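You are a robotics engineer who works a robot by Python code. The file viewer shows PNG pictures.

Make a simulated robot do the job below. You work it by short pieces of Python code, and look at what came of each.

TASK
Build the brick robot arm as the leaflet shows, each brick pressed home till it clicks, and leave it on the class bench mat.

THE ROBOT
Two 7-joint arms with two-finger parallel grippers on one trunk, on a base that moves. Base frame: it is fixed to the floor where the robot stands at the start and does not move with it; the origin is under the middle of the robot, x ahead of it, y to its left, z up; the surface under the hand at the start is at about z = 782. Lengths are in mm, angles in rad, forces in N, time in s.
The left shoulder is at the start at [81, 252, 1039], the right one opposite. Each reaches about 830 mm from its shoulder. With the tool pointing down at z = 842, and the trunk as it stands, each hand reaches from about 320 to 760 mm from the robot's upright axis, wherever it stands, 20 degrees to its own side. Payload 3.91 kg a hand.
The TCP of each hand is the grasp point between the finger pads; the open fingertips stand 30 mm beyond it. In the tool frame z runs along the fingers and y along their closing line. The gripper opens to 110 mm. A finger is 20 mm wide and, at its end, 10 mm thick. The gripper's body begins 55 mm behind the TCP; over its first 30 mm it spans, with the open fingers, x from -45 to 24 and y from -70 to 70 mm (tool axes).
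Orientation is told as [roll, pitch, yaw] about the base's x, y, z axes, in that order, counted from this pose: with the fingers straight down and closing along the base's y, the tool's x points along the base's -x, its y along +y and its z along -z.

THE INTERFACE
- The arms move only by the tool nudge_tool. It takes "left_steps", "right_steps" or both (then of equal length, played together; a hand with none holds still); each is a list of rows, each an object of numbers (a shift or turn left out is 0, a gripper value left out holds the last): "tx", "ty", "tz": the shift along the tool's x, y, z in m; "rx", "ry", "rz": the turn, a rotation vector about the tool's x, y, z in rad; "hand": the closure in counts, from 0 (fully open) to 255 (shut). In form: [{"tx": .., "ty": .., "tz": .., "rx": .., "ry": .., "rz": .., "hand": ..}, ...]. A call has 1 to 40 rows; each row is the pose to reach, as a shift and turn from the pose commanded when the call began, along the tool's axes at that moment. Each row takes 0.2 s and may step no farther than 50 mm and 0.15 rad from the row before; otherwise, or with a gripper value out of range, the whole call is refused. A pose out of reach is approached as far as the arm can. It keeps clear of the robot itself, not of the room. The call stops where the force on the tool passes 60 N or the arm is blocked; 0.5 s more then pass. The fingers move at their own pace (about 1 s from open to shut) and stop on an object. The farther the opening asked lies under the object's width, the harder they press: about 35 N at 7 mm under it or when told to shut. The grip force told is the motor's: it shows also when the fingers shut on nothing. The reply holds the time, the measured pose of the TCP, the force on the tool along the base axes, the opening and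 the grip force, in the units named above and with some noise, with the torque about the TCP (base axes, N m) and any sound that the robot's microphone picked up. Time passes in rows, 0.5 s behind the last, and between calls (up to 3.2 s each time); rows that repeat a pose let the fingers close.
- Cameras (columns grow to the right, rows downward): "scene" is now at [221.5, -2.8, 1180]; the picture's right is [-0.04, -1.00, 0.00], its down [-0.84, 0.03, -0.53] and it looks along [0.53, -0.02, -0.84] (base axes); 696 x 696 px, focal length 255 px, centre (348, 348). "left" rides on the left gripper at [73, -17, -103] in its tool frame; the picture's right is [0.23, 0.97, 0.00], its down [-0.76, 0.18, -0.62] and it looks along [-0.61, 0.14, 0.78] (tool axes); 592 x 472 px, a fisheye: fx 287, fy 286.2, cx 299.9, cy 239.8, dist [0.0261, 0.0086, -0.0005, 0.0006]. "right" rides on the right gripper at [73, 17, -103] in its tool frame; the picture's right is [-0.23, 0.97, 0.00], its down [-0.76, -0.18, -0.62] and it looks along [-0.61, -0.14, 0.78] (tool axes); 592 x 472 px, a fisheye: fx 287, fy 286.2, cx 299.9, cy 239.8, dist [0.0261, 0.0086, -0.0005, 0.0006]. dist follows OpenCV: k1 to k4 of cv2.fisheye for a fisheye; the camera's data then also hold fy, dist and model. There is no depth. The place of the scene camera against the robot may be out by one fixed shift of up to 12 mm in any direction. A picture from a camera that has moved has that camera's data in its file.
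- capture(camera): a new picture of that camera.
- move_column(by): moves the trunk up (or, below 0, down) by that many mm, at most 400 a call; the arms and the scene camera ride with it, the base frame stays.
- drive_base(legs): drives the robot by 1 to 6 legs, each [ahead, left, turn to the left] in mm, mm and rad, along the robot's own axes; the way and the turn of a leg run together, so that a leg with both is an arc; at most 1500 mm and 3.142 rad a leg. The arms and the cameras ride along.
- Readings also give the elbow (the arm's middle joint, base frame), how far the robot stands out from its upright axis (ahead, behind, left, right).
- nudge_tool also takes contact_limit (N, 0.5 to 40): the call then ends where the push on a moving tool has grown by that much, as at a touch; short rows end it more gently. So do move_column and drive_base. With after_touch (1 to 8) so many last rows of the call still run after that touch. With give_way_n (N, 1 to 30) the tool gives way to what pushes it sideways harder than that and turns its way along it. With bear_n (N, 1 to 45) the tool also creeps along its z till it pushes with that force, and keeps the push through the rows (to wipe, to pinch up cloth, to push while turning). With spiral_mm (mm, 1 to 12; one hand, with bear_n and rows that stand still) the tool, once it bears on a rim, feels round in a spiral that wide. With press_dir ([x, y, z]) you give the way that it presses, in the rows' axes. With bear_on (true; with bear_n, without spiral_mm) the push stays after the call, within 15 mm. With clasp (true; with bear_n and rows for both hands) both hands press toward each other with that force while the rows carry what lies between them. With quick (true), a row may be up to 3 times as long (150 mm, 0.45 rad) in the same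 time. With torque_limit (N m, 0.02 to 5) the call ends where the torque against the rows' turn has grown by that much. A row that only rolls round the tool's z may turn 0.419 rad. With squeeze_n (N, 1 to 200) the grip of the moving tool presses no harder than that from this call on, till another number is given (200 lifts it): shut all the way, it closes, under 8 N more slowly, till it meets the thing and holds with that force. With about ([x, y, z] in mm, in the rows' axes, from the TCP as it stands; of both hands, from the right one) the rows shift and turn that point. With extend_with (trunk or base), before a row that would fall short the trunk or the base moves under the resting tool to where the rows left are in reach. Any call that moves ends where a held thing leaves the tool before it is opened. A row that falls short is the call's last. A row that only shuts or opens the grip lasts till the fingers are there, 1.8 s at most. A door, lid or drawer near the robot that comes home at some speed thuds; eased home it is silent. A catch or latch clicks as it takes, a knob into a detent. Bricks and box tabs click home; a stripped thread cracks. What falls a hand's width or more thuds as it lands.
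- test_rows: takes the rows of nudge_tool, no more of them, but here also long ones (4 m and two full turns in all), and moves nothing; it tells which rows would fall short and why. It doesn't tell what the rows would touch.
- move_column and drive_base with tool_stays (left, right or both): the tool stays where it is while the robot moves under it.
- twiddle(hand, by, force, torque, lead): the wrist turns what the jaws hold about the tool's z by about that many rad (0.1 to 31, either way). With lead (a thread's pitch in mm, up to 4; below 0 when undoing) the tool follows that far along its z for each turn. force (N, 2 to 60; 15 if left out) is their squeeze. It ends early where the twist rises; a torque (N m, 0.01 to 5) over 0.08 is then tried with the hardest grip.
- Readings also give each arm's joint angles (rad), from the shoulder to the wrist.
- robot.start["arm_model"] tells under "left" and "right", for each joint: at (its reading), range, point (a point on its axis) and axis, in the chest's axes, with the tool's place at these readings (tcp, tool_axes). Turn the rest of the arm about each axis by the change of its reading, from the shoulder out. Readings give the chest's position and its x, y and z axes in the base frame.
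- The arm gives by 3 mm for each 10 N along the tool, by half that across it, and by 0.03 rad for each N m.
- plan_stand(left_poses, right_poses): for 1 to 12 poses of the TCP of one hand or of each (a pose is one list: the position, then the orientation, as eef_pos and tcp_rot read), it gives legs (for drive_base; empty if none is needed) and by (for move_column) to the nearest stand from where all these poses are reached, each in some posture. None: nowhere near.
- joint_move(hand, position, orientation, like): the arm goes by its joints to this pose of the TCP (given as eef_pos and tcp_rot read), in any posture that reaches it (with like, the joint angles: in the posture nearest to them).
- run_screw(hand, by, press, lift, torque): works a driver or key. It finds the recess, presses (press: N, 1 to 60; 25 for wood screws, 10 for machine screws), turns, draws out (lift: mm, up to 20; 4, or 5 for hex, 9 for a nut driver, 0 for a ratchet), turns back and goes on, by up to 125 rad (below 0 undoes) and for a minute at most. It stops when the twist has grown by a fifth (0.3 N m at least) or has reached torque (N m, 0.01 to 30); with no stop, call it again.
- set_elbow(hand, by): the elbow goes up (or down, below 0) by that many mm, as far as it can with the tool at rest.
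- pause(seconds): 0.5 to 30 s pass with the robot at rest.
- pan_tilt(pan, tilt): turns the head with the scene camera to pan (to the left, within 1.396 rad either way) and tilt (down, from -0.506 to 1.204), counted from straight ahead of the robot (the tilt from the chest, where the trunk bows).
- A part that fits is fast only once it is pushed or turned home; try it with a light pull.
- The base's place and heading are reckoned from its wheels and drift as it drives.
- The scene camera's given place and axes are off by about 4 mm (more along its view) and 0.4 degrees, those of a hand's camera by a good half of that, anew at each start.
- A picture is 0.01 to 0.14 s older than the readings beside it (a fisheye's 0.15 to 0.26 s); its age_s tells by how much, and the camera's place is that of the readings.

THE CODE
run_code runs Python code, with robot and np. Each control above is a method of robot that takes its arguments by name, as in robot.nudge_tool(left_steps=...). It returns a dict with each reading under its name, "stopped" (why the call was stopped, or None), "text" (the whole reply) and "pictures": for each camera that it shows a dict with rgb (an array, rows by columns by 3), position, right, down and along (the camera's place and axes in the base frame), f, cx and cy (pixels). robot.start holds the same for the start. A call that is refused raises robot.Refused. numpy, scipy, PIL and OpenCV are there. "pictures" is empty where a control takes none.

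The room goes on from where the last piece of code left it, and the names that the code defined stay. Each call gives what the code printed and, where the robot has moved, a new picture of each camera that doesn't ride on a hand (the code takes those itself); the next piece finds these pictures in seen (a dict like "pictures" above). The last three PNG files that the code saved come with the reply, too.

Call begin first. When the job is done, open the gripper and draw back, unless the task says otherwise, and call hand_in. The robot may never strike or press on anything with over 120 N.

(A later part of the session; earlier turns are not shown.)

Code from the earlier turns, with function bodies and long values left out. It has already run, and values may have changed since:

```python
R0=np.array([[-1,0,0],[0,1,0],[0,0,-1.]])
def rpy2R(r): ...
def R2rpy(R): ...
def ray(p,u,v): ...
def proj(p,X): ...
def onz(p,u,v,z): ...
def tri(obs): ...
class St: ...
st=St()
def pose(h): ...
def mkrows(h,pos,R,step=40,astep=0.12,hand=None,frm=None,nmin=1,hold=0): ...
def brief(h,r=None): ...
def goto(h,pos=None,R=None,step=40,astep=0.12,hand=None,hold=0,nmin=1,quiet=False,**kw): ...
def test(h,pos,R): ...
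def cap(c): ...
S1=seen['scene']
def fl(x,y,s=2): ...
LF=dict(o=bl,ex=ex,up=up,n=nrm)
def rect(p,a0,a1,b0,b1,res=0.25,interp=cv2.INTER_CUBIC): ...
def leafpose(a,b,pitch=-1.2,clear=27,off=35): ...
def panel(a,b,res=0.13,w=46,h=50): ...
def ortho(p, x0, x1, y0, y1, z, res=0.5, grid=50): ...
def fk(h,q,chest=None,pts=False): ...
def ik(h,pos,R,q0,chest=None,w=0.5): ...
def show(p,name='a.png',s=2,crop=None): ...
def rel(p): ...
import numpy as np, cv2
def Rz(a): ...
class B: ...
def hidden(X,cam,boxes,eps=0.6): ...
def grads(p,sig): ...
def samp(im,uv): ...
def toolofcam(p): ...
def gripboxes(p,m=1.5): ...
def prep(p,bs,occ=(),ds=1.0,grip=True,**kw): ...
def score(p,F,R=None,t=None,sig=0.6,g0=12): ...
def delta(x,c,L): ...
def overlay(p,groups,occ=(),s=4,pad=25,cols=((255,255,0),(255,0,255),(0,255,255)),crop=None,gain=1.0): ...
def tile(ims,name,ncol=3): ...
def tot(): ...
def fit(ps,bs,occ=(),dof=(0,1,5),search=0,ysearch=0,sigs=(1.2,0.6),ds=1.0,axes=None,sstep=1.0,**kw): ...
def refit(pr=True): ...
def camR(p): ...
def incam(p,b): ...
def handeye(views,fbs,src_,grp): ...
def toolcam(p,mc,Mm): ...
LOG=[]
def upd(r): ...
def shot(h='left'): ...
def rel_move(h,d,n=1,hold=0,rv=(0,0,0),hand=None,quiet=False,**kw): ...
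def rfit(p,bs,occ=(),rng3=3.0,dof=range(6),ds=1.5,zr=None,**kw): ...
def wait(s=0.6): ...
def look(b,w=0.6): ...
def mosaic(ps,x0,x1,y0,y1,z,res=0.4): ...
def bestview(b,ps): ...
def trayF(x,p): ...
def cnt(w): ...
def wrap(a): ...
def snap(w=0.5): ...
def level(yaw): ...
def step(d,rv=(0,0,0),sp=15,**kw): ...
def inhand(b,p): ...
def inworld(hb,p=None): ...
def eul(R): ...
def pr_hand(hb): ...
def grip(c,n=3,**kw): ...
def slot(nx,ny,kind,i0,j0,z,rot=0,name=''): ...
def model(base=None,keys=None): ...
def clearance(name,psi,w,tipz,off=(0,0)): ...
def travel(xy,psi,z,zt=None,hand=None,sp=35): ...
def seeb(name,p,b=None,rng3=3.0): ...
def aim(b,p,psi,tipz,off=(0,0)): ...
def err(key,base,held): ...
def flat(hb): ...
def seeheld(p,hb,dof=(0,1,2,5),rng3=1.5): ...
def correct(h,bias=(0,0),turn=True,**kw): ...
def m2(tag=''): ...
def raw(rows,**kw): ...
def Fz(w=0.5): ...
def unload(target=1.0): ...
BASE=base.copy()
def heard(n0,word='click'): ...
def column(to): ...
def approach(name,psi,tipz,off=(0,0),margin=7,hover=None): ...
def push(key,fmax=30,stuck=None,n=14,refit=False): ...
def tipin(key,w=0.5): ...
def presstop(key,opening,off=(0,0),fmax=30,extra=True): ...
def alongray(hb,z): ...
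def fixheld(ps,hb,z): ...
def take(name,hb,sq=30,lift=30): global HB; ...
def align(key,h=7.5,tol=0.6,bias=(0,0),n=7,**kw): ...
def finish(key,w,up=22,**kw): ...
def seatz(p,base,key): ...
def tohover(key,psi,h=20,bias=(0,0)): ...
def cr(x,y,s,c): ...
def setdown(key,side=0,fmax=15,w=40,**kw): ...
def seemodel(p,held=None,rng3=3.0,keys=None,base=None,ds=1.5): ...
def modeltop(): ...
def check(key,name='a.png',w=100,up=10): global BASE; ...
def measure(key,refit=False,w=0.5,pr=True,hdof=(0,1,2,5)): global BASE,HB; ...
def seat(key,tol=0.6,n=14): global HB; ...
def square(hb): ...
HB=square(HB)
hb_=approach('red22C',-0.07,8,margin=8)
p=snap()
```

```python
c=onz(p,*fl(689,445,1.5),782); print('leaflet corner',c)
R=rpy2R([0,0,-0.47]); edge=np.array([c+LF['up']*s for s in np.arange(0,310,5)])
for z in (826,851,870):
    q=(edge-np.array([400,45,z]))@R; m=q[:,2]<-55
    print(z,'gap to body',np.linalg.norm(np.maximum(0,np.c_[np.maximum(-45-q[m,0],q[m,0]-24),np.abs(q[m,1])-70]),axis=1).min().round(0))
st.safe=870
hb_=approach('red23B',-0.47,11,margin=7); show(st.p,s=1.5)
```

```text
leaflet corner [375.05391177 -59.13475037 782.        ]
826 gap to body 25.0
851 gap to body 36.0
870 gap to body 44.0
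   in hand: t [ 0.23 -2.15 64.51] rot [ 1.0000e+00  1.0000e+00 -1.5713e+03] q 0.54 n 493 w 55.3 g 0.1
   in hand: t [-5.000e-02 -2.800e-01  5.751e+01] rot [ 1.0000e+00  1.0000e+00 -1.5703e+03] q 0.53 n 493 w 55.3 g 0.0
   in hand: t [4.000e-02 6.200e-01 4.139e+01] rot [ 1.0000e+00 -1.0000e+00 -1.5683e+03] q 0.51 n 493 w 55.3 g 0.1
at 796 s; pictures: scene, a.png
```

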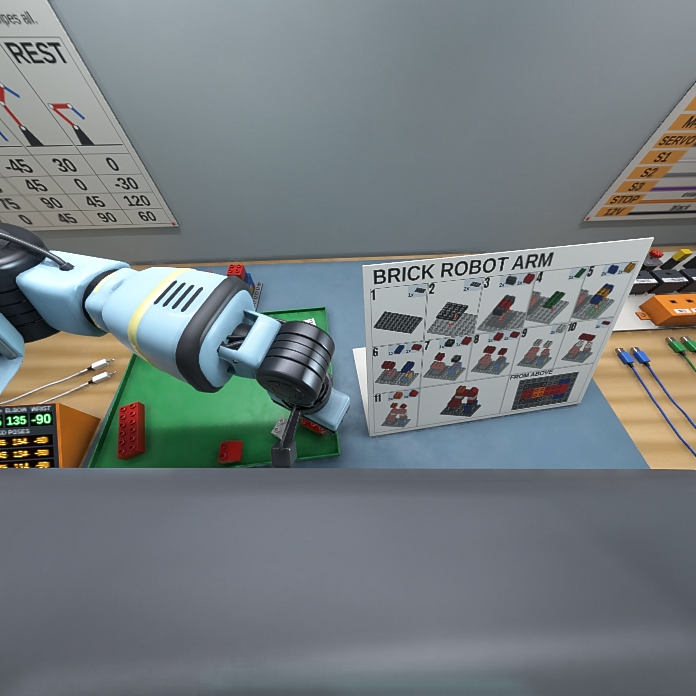

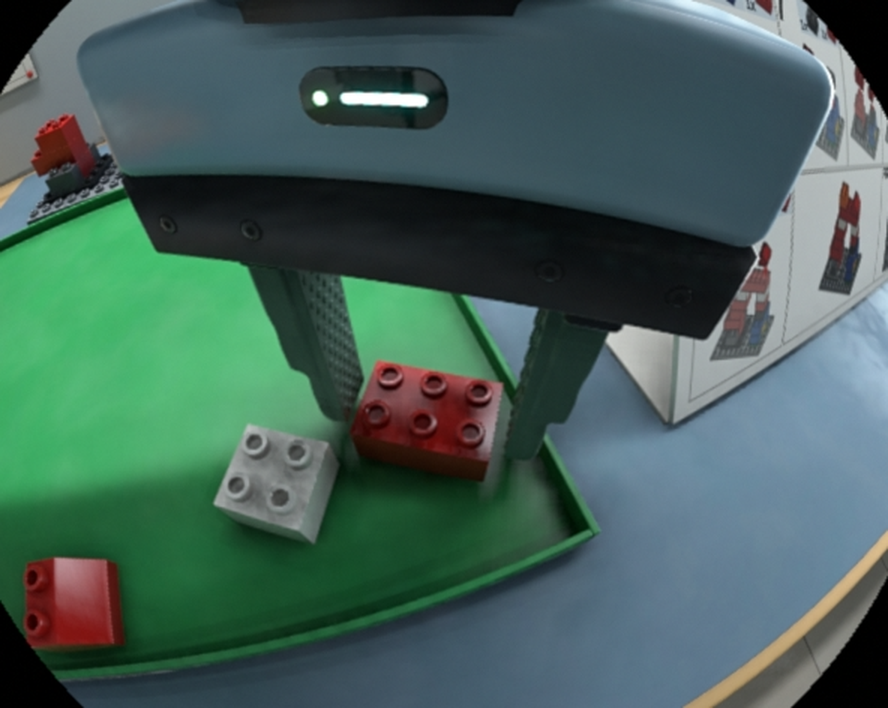

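```python
take('red23B',hb_)
travel([420,120],-0.47,875); travel([520,220],-0.3,900); column(1065)
st.safe=modeltop()+70
QMIN=0.3
def measure(key,refit=False,w=0.5,pr=True,hdof=(0,1,2,5)):
    global HB,BASE
    p=snap(w)
    if refit: HB=seeheld(p,HB,hdof)
    held=inworld(HB,p); base=seemodel(p,held); st.base=base; st.held=held; q=st.q; st.qb=q+0.05
    if q>0.34 and np.linalg.norm(base.t[:2]-BASE.t[:2])<6:
        BASE=base.copy(); BASE.R=Rz(base.yaw); BASE.t[2]=782
    d,rv=err(key,base,held); st.d=d; st.rv=rv
    if pr: print('  err',d.round(2),'rot',(rv*1000).round(0),'qb %.2f'%q,'base',base.t.round(1),'yaw %.3f'%base.yaw,'F',st.r.get('left_mean force'))
    return d,rv
tohover('r23b',0,h=18)
tile([overlay(st.p,[model(st.base),[st.held]],s=3,gain=1.3,pad=10)],'b.png')
setdown('r23b',fmax=22,w=55)
```

```text
in hand: t [ 0.27  0.11 41.22] rot [    0.      0.  -1574.8] q 0.48 n 634 w 46.7 g 26.9
   in hand: t [-0.06  0.19 41.72] rot [    0.      0.  -1574.8] q 0.53 n 632 w 46.7 g 27.1
   z [41.39 42.8  41.22 41.72] 41.74
   free yaw -1572.9
   fixed [[-0.01, 0.19, 41.74], [-0.09, 0.19, 41.74]]
trunk [128.9, -1.7, 1070.8] [520.4, 218.2, 900.9] [279.3, -501.1, 929.6] None
  err [-0.8   0.36 15.62] rot [-6.  5.  4.] qb 0.41 base [725.8 286.5 782.1] yaw -1.574 F [0.11, 0.16, 0.35]
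   held now [-3.000e-02  2.700e-01  4.174e+01] 0.47
  err [-0.45  0.19  7.84] rot [-5.  3.  5.] qb 0.41 base [725.7 286.7 782.5] yaw -1.574 F [-0.37, 0.01, -0.17]
True
  err [-0.21  0.25  5.26] rot [-5.  4.  4.] qb 0.41 base [725.4 285.5 782.6] yaw -1.574 F [0.26, -0.61, 0.16]
  err [0.05 0.3  3.12] rot [-7.  5.  3.] qb 0.41 base [725.7 285.9 782.1] yaw -1.575 F [-0.25, -0.08, 1.21]
  err [0.05 0.33 2.81] rot [-6.  6.  3.] qb 0.42 base [725.8 285.8 782.1] yaw -1.575 F [-0.24, 0.2, 3.94]
  touch 2.81 -> [0.12 0.06 3.3 ]
seated True
  err [ 0.05 -0.02  3.21] rot [-3.  5.  3.] qb 0.41 base [725.9 285.9 782. ] yaw -1.576 F [-0.12, 0.15, 7.57]
  err [0.05 0.02 2.8 ] rot [-3.  4.  3.] qb 0.41 base [725.2 285.8 782.1] yaw -1.575 F [-0.23, -0.57, 10.94]
   >> heard: click
  err [ 0.   -0.02  0.13] rot [-2.  4.  2.] qb 0.41 base [725.4 286.2 782.6] yaw -1.575 F [0.27, -0.87, 10.38]
click True
  err [ 0.02 -0.06  0.14] rot [-1.  4.  3.] qb 0.41 base [725.6 286.2 782.5] yaw -1.575 F [-0.68, 0.05, 17.76]
  seat height r23b (0.56, np.float64(0.49), 828) base [725.8 287.2 782.3] [ 3.0000e+00  1.0000e-01 -1.5764e+03]
at 825 s; pictures: scene, b.png, a.png
```

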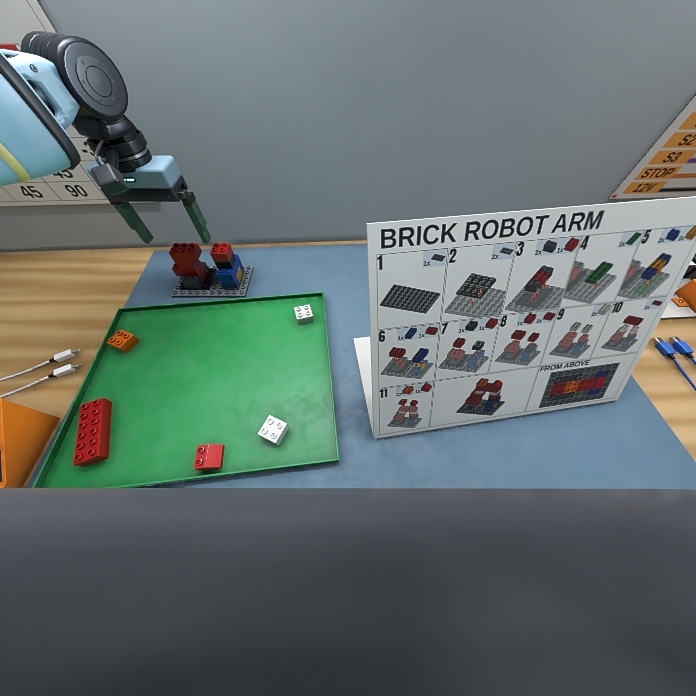

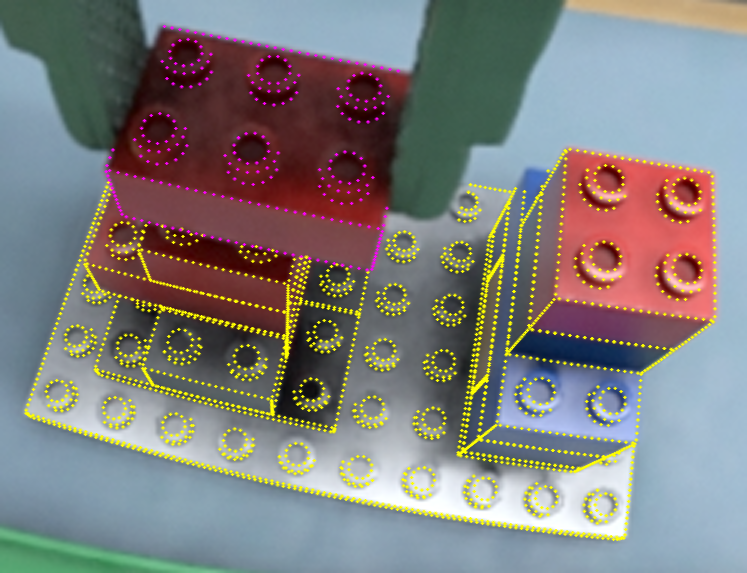

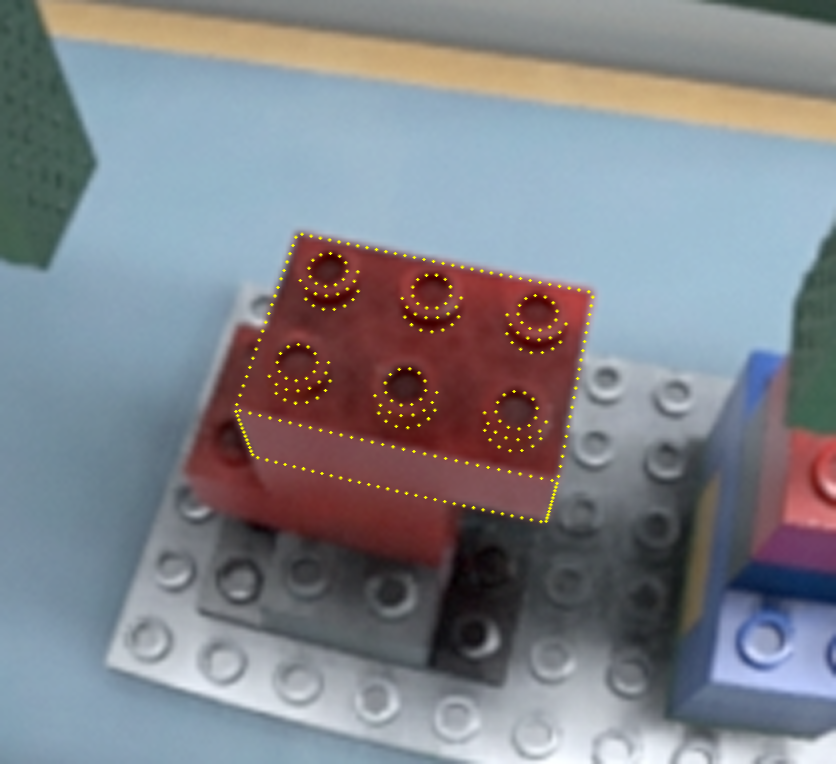

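```python
print(st.safe)
travel([620,150],-1.0,st.safe)
hb_=approach('whiteB',-1.29,8,margin=8)
take('whiteB',hb_)
travel([620,150],-1.0,st.safe)
tohover('w1',0,h=18)
tile([overlay(st.p,[model(st.base),[st.held]],s=3,gain=1.3,pad=10)],'b.png')
setdown('w1',fmax=17)
```

```text
946.1
   in hand: t [-0.07 -1.39 66.29] rot [   3.     6.  1567.2] q 0.56 n 361 w 39.9 g 0.0
   in hand: t [-0.3  -0.26 56.45] rot [   2.    -3.  1570.3] q 0.55 n 361 w 39.9 g 0.1
   in hand: t [ 1.42  0.53 38.33] rot [   2.    -3.  1567.8] q 0.56 n 361 w 39.9 g 0.1
   in hand: t [-0.24 -0.13 37.39] rot [   2.    -3.  1571.4] q 0.54 n 361 w 39.9 g 0.0
   in hand: t [ 0.06 -0.1  37.12] rot [   0.     0.  1566.8] q 0.54 n 431 w 30.4 g 27.4
   in hand: t [ 0.09 -0.11 37.05] rot [   0.     0.  1566.8] q 0.51 n 431 w 30.4 g 27.5
   z [37.39 39.2  37.12 37.05] 37.66
   free yaw 1572.6
   fixed [[-0.24, -0.03, 37.66], [-0.24, -0.03, 37.66]]
  err [-1.17 -0.16 17.84] rot [-3. -1. -2.] qb 0.40 base [725.4 286.8 782.3] yaw -1.577 F [-0.04, -0.03, 0.08]
   held now [-0.26 -0.06 37.66] 0.47
  err [-0.25 -0.68  6.42] rot [-6. -0. -1.] qb 0.41 base [725.2 286.1 781.6] yaw -1.578 F [-0.07, 0.29, 0.08]
True
  err [-1.31  0.26  6.53] rot [-4. -1. -2.] qb 0.40 base [725.2 286.2 782.5] yaw -1.577 F [0.11, 0.09, 0.28]
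  err [ 0.08 -0.52  4.78] rot [-7. -1. -0.] qb 0.40 base [726.1 287.3 782.7] yaw -1.577 F [0.33, -0.11, 0.84]
  err [ 0.16 -0.41  4.44] rot [-7. -1. -0.] qb 0.40 base [726.  287.4 782.9] yaw -1.577 F [0.77, -0.64, 2.02]
  touch 4.44 -> [ 0.11 -0.25  4.15]
seated True
  err [ 0.17 -0.3   3.84] rot [-4.  1.  1.] qb 0.40 base [725.7 287.1 782. ] yaw -1.576 F [0.34, 0.58, 6.18]
  err [ 0.38 -0.31  3.48] rot [-3.  2.  2.] qb 0.41 base [725.6 287.3 782. ] yaw -1.575 F [0.04, 0.66, 8.89]
  err [ 0.32 -0.51  1.45] rot [-1. -1.  1.] qb 0.40 base [724.4 286.2 782.4] yaw -1.575 F [-0.57, 1.14, 9.91]
   >> heard: click
  err [ 0.36 -0.39  0.92] rot [-4.  1.  2.] qb 0.40 base [724.5 286.3 782.4] yaw -1.577 F [-1.27, 1.2, 12.75]
click True
  err [ 0.39 -0.43  0.85] rot [-4.  4.  2.] qb 0.41 base [725.5 286.  781.1] yaw -1.576 F [-1.6, 1.15, 18.29]
  seat height w1 (0.38, np.float64(0.47), 608) base [724.8 286.1 781.8] [    2.7     3.8 -1579.3]
at 862 s; pictures: scene, b.png, a.png
```

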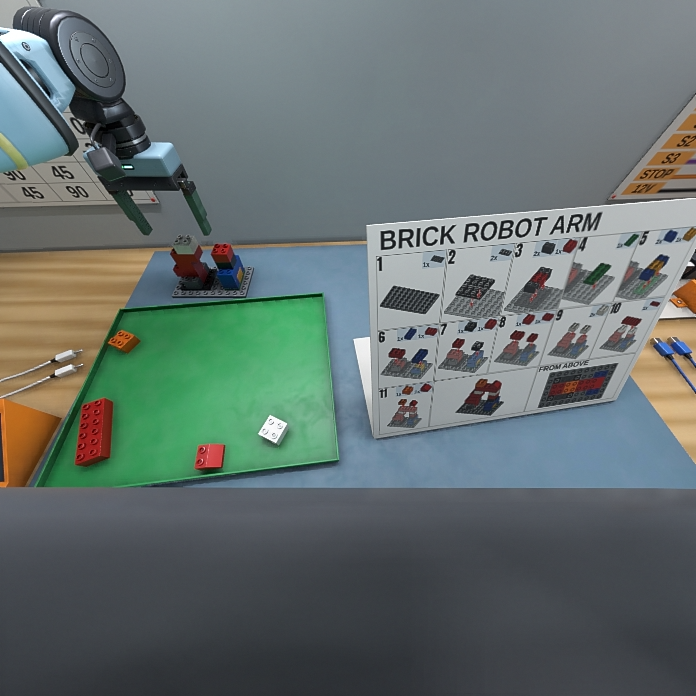

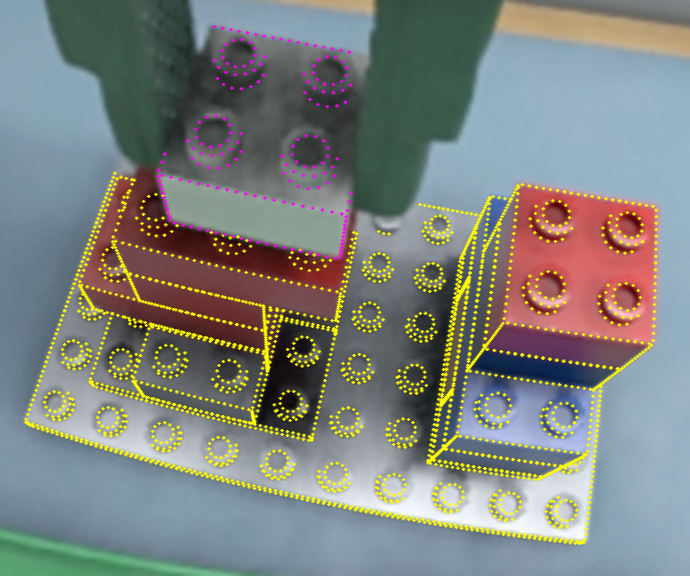

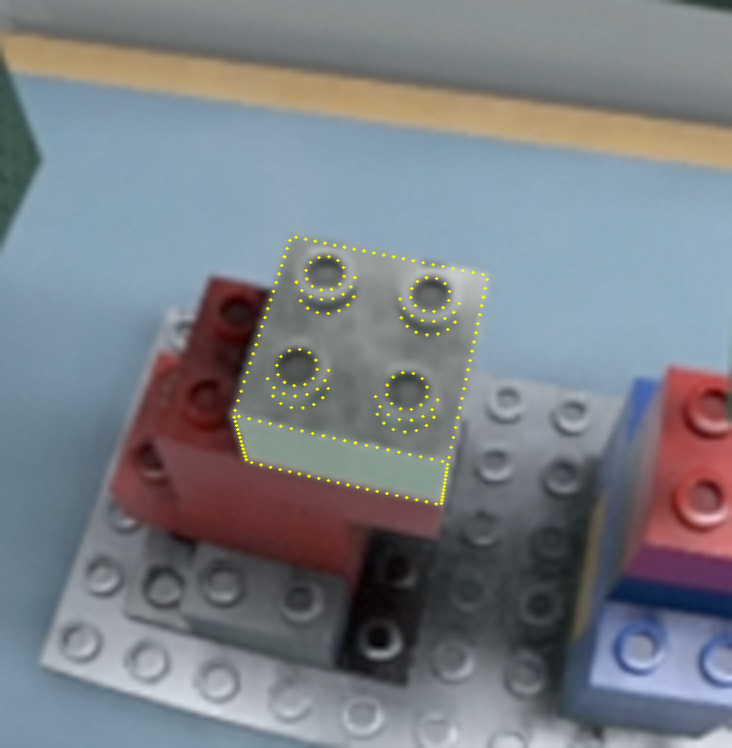

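```python
travel([510,220],-0.46,st.safe); goto('left',[490,200,890],rpy2R([0,0,-0.46]),quiet=True); column(1150)
st.safe=875
hb_=approach('whiteA',-0.46,8,margin=8)
take('whiteA',hb_); HB=alongray(HB,HB.t[2]+0.7)
travel([420,140],-0.46,875); travel([520,220],-0.3,900); column(1065)
st.safe=modeltop()+70
tohover('w2',0,h=18)
tile([overlay(st.p,[model(st.base),[st.held]],s=3,gain=1.3,pad=10)],'b.png')
setdown('w2',fmax=17)
```

```text
trunk [113.9, -1.3, 1142.0] [490.2, 199.4, 889.3] [278.9, -499.4, 1005.7] None
   in hand: t [-0.21 -1.42 64.26] rot [-8.  -3.9  6.8] q 0.54 n 361 w 39.7 g 0.1
   in hand: t [ 1.5   0.07 56.96] rot [-1.   0.  15.1] q 0.52 n 361 w 39.7 g 0.1
   in hand: t [ 0.38  0.42 37.92] rot [ 9.   4.1 -6.7] q 0.52 n 361 w 39.7 g 0.1
   in hand: t [ 0.1  -0.27 38.06] rot [ 0.  0. -4.] q 0.53 n 428 w 30.1 g 27.3
   in hand: t [-0.99  0.29 39.92] rot [ 0.  0. -4.] q 0.45 n 430 w 30.1 g 27.2
   z [37.92 40.7  38.06 39.92] 39.01
   free yaw -20.2
   fixed [[-0.4, -0.15, 39.01], [-0.52, -0.12, 39.01]]
trunk [128.2, -2.7, 1070.5] [520.2, 218.4, 900.9] [278.8, -500.0, 931.3] None
  err [ 0.46 -1.27 18.61] rot [-3. -4. -3.] qb 0.40 base [726.3 286.3 783. ] yaw -1.577 F [-0.27, 0.02, -0.13]
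   held now [-0.89  0.11 39.71] 0.38
  err [ 0.91 -0.44  7.47] rot [-5. -4. -4.] qb 0.39 base [726.1 287.1 782.2] yaw -1.576 F [0.64, 0.08, -0.24]
  err [-0.12  0.01  7.49] rot [-4. -3. -2.] qb 0.40 base [726.2 286.7 780.9] yaw -1.577 F [-0.05, -0.08, 0.03]
True
  err [ 0.34 -0.12  4.16] rot [-5. -5. -6.] qb 0.40 base [727.  286.6 782.9] yaw -1.574 F [-0.14, -0.1, 0.45]
  err [ 0.33 -0.12  4.16] rot [-5. -5. -6.] qb 0.40 base [727.1 286.6 782.9] yaw -1.574 F [-0.09, -0.57, -0.26]
  err [ 0.37 -0.09  3.81] rot [-5. -5. -4.] qb 0.40 base [727.1 286.5 782.8] yaw -1.576 F [0.21, -0.42, 1.49]
  touch 3.81 -> [ 0.37 -0.09  3.81]
seated True
  err [ 0.33 -0.06  3.51] rot [-4. -5. -3.] qb 0.40 base [726.2 285.6 782.4] yaw -1.575 F [0.32, -0.33, 5.59]
  err [ 0.49 -0.38  3.31] rot [ 1. -4. -5.] qb 0.40 base [726.1 285.3 782.2] yaw -1.571 F [0.4, 0.74, 9.08]
  err [ 0.51 -0.37  3.15] rot [ 2. -4. -4.] qb 0.40 base [726.  285.3 782.1] yaw -1.571 F [0.23, 0.38, 10.56]
   >> heard: click
  err [ 0.44 -0.08  0.38] rot [-1. -5. -3.] qb 0.40 base [724.8 286.7 781.6] yaw -1.573 F [0.3, 0.86, 10.38]
click True
  err [ 0.54 -0.15  0.42] rot [ 2. -7. -3.] qb 0.40 base [724.9 286.8 781.5] yaw -1.573 F [0.59, 1.07, 14.36]
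  seat height w2 (-0.19, np.float64(0.42), 608) base [725.2 286.4 782.2] [    1.8     1.6 -1575.6]
at 906 s; pictures: scene, b.png, a.png
```

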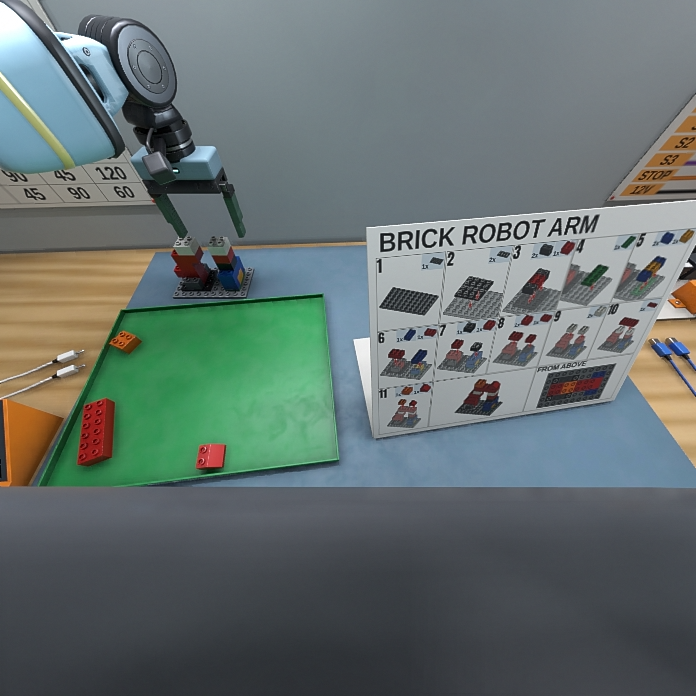

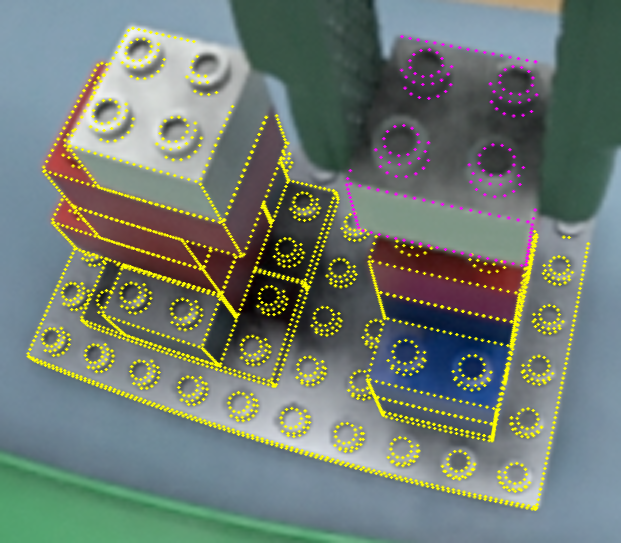

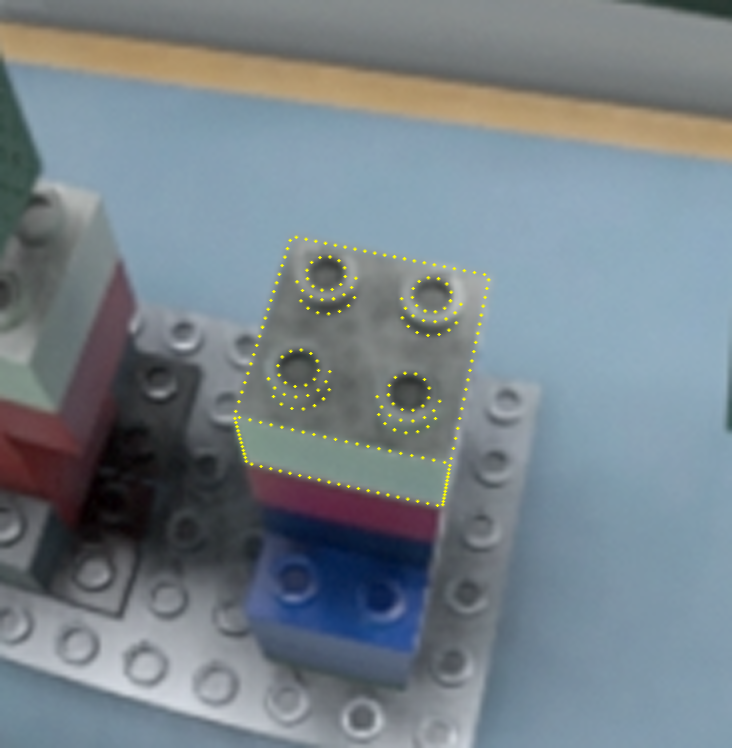

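```python
P0=onz(S1,127,291,782); d=ray(S1,96,259); o=S1['position']
s=((P0-o)[:2]@d[:2])/(d[:2]@d[:2]); print(P0,o+d*s)
travel([540,330],0.0,st.safe); p=snap(); PB1=p
goto('left',[470,330,930],rpy2R([0,0,0.6]),quiet=True); p=snap(); PB2=p
tile([cv2.resize(q['rgb'][::-1,::-1],None,fx=1.5,fy=1.5,interpolation=cv2.INTER_CUBIC) for q in (PB1,PB2)],'a.png'); st.psi=0.6
```

```text
[428.50832825 477.22233869 782.        ] [429.3688481  476.48896186 864.51934751]
at 911 s; pictures: scene, a.png
```

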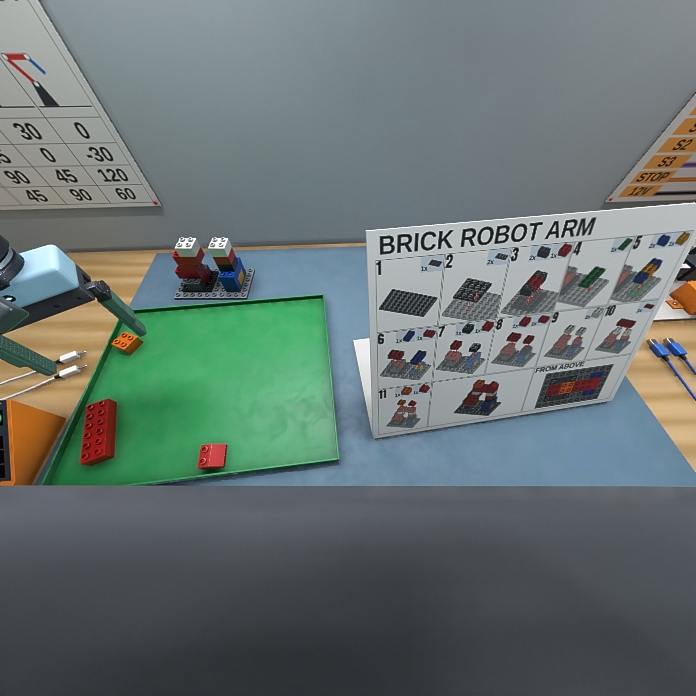

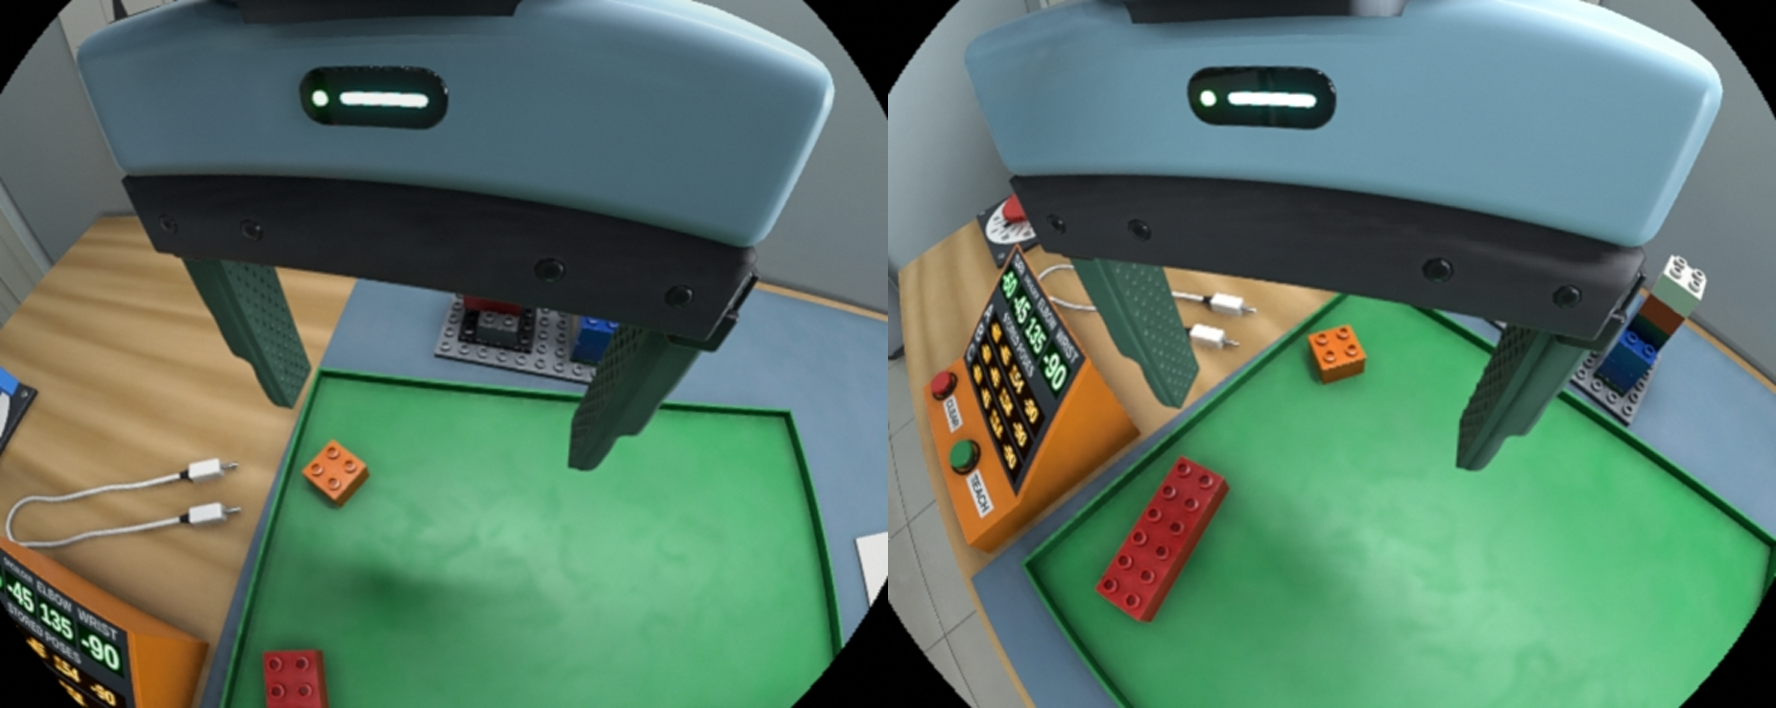

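```python
print('top',tri([(PB1,*fl(130,616,1.5)),(PB2,*fl(1089-888,358,1.5))]).round(0),'foot',onz(PB2,*fl(1140-888,434,1.5),782).round(0),onz(PB2,*fl(985-888,552,1.5),782).round(0))
column(1165)
goto('left',[440,320,900],rpy2R([0,0,1.0]),quiet=True); st.psi=1.0
print(st.r['left_joint angles'])
for z in (870,823): print(robot.test_rows(left_steps=mkrows('left',[389,375,z],rpy2R([0,0,1.966])))['text'])
```

```text
top [416. 476. 845.] foot [413. 452. 782.] [269. 448. 782.]
trunk [108.2, -1.2, 1162.6] [471.0, 330.3, 931.5] [280.1, -499.9, 1021.5] None
[2.039, 1.281, -1.833, 2.279, 1.421, -1.393, 2.026]
every row is in reach
every row is in reach
at 914 s; pictures: scene
```

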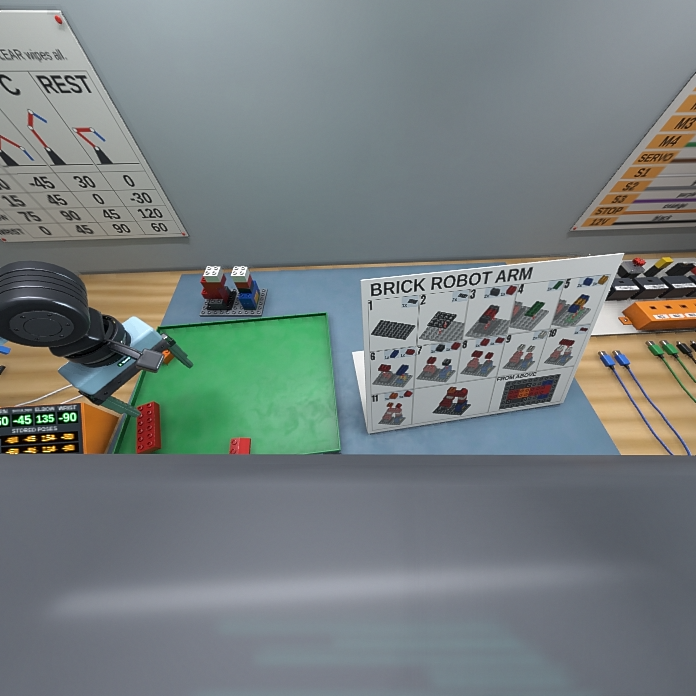

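```python
st.safe=880
hb_=approach('red26',1.966,8,margin=9)
print(st.r['left_joint angles'])
take('red26',hb_)
travel([440,330],1.4,890); travel([520,300],0.3,910); column(1065)
st.safe=modeltop()+70
tohover('r26',0,h=18)
h2=seeheld(st.p,HB); pr_hand(h2)
tile([overlay(st.p,[model(st.base),[st.held]],s=4,gain=1.3,pad=10)],'b.png')
```

```text
in hand: t [ 0.17  0.97 64.43] rot [    7.     -4.  -1572.6] q 0.5 n 889 w 104.0 g 0.0
   in hand: t [ 0.47  1.01 56.64] rot [   -2.     -0.  -1571.3] q 0.5 n 889 w 104.0 g 0.1
   in hand: t [-0.26 -1.13 37.94] rot [   -2.     -2.  -1571.5] q 0.49 n 889 w 104.0 g 0.0
[1.784, 1.466, -1.88, 2.285, 1.192, -1.201, 2.876]
   in hand: t [-0.2   0.14 38.15] rot [    0.      0.  -1574.8] q 0.48 n 1208 w 94.3 g 27.7
   in hand: t [-0.1   0.13 38.03] rot [    0.      0.  -1574.8] q 0.47 n 1207 w 94.3 g 27.4
   z [37.94 39.4  38.15 38.03] 38.33
   free yaw -1582.2
   fixed [[-0.29, 0.16, 38.33], [-0.27, 0.17, 38.33]]
trunk [128.1, -2.8, 1068.0] [518.3, 298.9, 910.4] [278.6, -499.5, 920.1] None
  err [ 0.4   0.49 19.06] rot [-1. -0.  5.] qb 0.39 base [725.5 286.7 783. ] yaw -1.577 F [-0.29, 0.5, 0.32]
   held now [-0.61  0.18 38.33] 0.48
   in hand: t [-0.82  0.24 38.71] rot [    0.     -0.  -1577.8] q 0.48 n 1209 w 94.3 g 27.7
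at 935 s; pictures: scene, b.png
```

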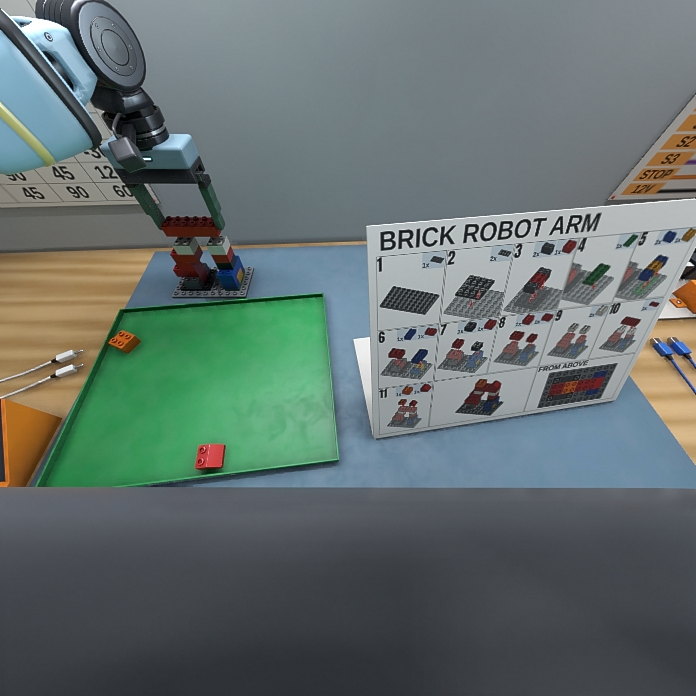

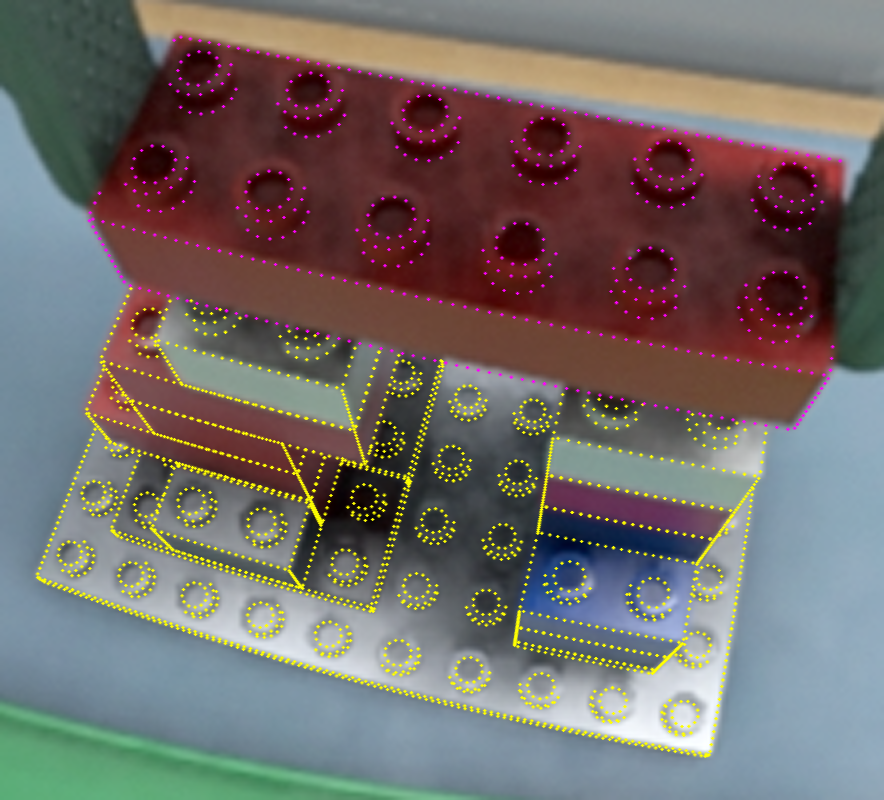

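```python
HB.R=R0@Rz(-1.579); HB.t=np.array([-0.45,0.17,38.3]); measure('r26',w=0)
print(align('r26',h=7.5,tol=0.8))
ok=seat('r26'); print('seated',ok); n26=len(LOG)
if ok: ok=push('r26',fmax=30); print('click',ok,heard(n26))
if ok:
    for i in range(2):
        if st.r['left_mean force'][2]<27: step([0,0,-2.5],sp=1); measure('r26'); print(st.r['left_moment'])
print(heard(n26)); show(st.p,s=4,crop=(160,190,440,390))
```

```text
err [ 0.39  0.66 19.16] rot [-1. -0.  0.] qb 0.39 base [725.5 286.7 783. ] yaw -1.577 F [-0.29, 0.5, 0.32]
  err [ 0.27 -0.57  7.27] rot [-2.  1. -1.] qb 0.39 base [726.  285.8 781.1] yaw -1.576 F [-0.12, 0.04, -0.01]
True
  err [ 1.63 -0.66  4.45] rot [-2. -0. -1.] qb 0.39 base [725.7 286.4 782.1] yaw -1.576 F [0.16, 0.16, 0.53]
  err [-0.42  1.07  4.67] rot [-2.  0. -1.] qb 0.39 base [725.5 286.1 782.5] yaw -1.576 F [-0.3, 0.48, 0.36]
  err [-0.57  0.09  4.62] rot [-2.  1. -0.] qb 0.39 base [725.1 286.3 782. ] yaw -1.577 F [0.14, -0.42, -0.31]
  err [ 0.05 -0.47  4.46] rot [-1. -2. -3.] qb 0.40 base [726.  286.4 782.5] yaw -1.576 F [-0.51, -0.3, 1.07]
  err [ 0.23 -0.22  3.49] rot [-2.  0. -4.] qb 0.40 base [726.1 286.3 783. ] yaw -1.573 F [0.0, -0.15, 2.99]
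  touch 3.49 -> [ 0.23 -0.22  3.49]
seated True
  err [ 0.23 -0.22  3.35] rot [-1. -2. -4.] qb 0.39 base [725.2 285.6 783.3] yaw -1.575 F [0.41, -1.11, 7.28]
  err [ 0.22 -0.13  2.93] rot [ 4. -4. -4.] qb 0.39 base [725.5 286.1 783.5] yaw -1.573 F [2.77, -0.25, 14.04]
  err [ 0.22 -0.13  2.88] rot [ 4. -4. -4.] qb 0.40 base [725.5 286.  783.4] yaw -1.573 F [2.42, 1.19, 15.82]
  err [ 0.21 -0.18  2.8 ] rot [ 7. -4. -3.] qb 0.39 base [725.2 285.5 783.4] yaw -1.573 F [3.21, 1.84, 18.71]
  err [ 0.25 -0.2   2.55] rot [ 9. -4. -3.] qb 0.38 base [725.7 286.4 782.1] yaw -1.573 F [2.62, 2.06, 21.98]
   >> heard: click
  err [ 0.17 -0.18  0.18] rot [ 5. -6. -5.] qb 0.39 base [725.5 287.4 781.3] yaw -1.575 F [2.97, 1.49, 20.82]
click True 1
  err [ 0.16 -0.24  0.23] rot [ 5. -7. -5.] qb 0.39 base [725.5 287.2 781.2] yaw -1.574 F [2.31, 0.1, 23.57]
[0.02, -0.01, -0.04]
  err [ 0.18 -0.15  0.07] rot [ 5. -7. -5.] qb 0.38 base [725.6 287.2 781.3] yaw -1.574 F [0.26, 2.51, 28.69]
[0.02, 0.09, -0.05]
1
at 951 s; pictures: scene, a.png
```

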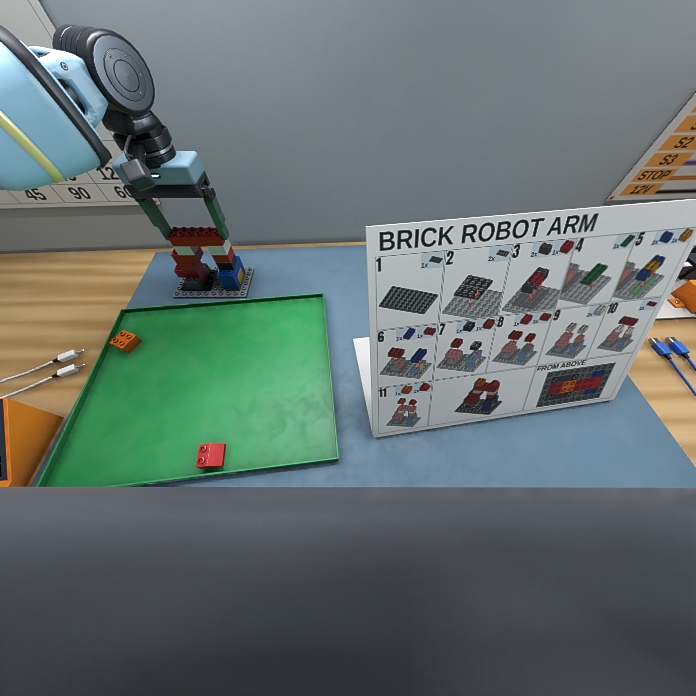

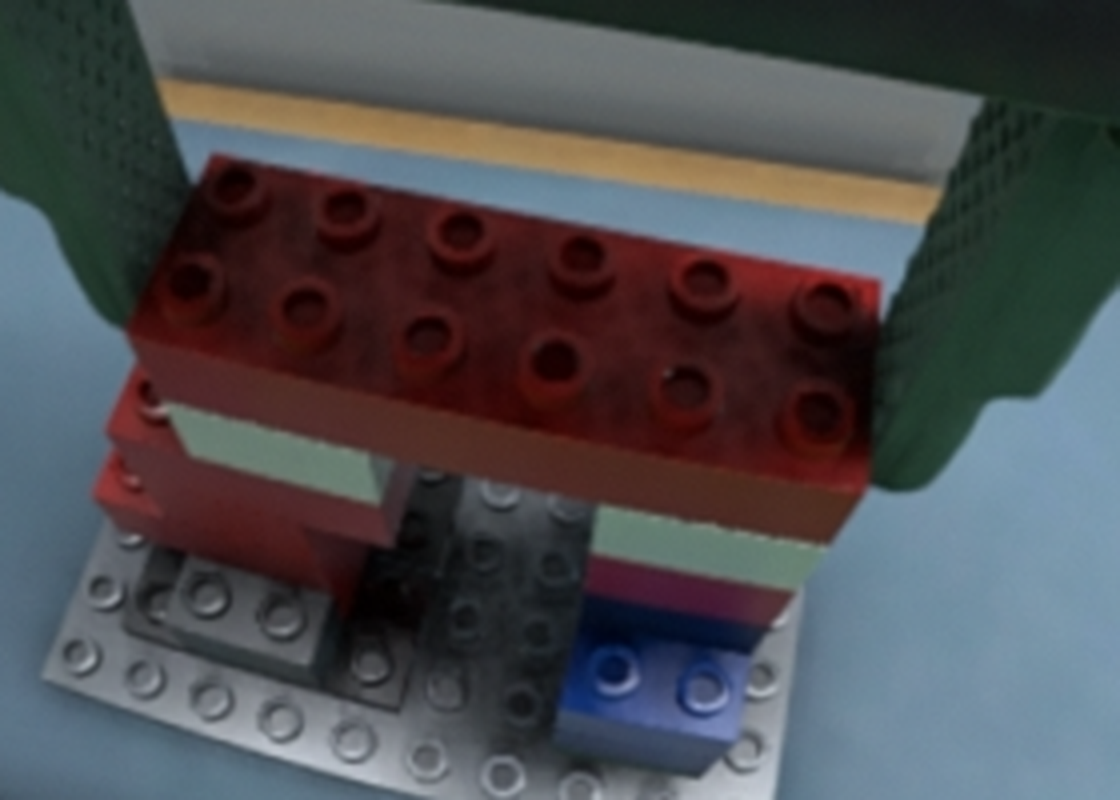

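```python
unload(); grip(cnt(105)); step([0,0,22],sp=6); check('r26',name='c.png',w=110); print(st.safe)
travel([560,380],-0.3,st.safe)
hb_=approach('orange',-0.40,8,margin=8)
take('orange',hb_)
tohover('org',0,h=18)
tile([overlay(st.p,[model(st.base),[st.held]],s=4,gain=1.3,pad=10)],'b.png')
```

```text
seat height r26 (0.12, np.float64(0.5), 1494) base [725.4 285.3 781.9] [ 1.8000e+00  4.0000e-01 -1.5767e+03]
984.5
   in hand: t [ 1.95  0.26 65.16] rot [ 0.  -4.  -5.7] q 0.51 n 361 w 40.0 g 0.1
   in hand: t [-0.13  0.24 58.22] rot [  0.   -4.  -10.4] q 0.5 n 361 w 40.0 g 0.2
   in hand: t [-0.   -0.87 36.21] rot [-1.   1.  13.2] q 0.48 n 361 w 40.0 g 0.1
   in hand: t [-0.5   0.37 38.52] rot [-1.   2.  10.9] q 0.48 n 361 w 40.0 g 0.0
   in hand: t [-0.53 -0.16 38.53] rot [ 0.  0. -4.] q 0.46 n 431 w 30.5 g 27.0
   in hand: t [-1.99  0.27 40.88] rot [ 0.  0. -4.] q 0.52 n 429 w 30.5 g 27.8
   z [38.52 40.5  38.53 40.88] 39.49
   free yaw 2.9
   fixed [[-1.04, 0.08, 39.49], [-1.23, 0.06, 39.49]]
  err [ 1.52  1.2  17.85] rot [ 4. -4. -2.] qb 0.43 base [725.2 287.3 781.8] yaw -1.577 F [-0.4, 0.32, 0.06]
   held now [-1.25  0.05 39.49] 0.46
at 977 s; pictures: scene, c.png, b.png
```

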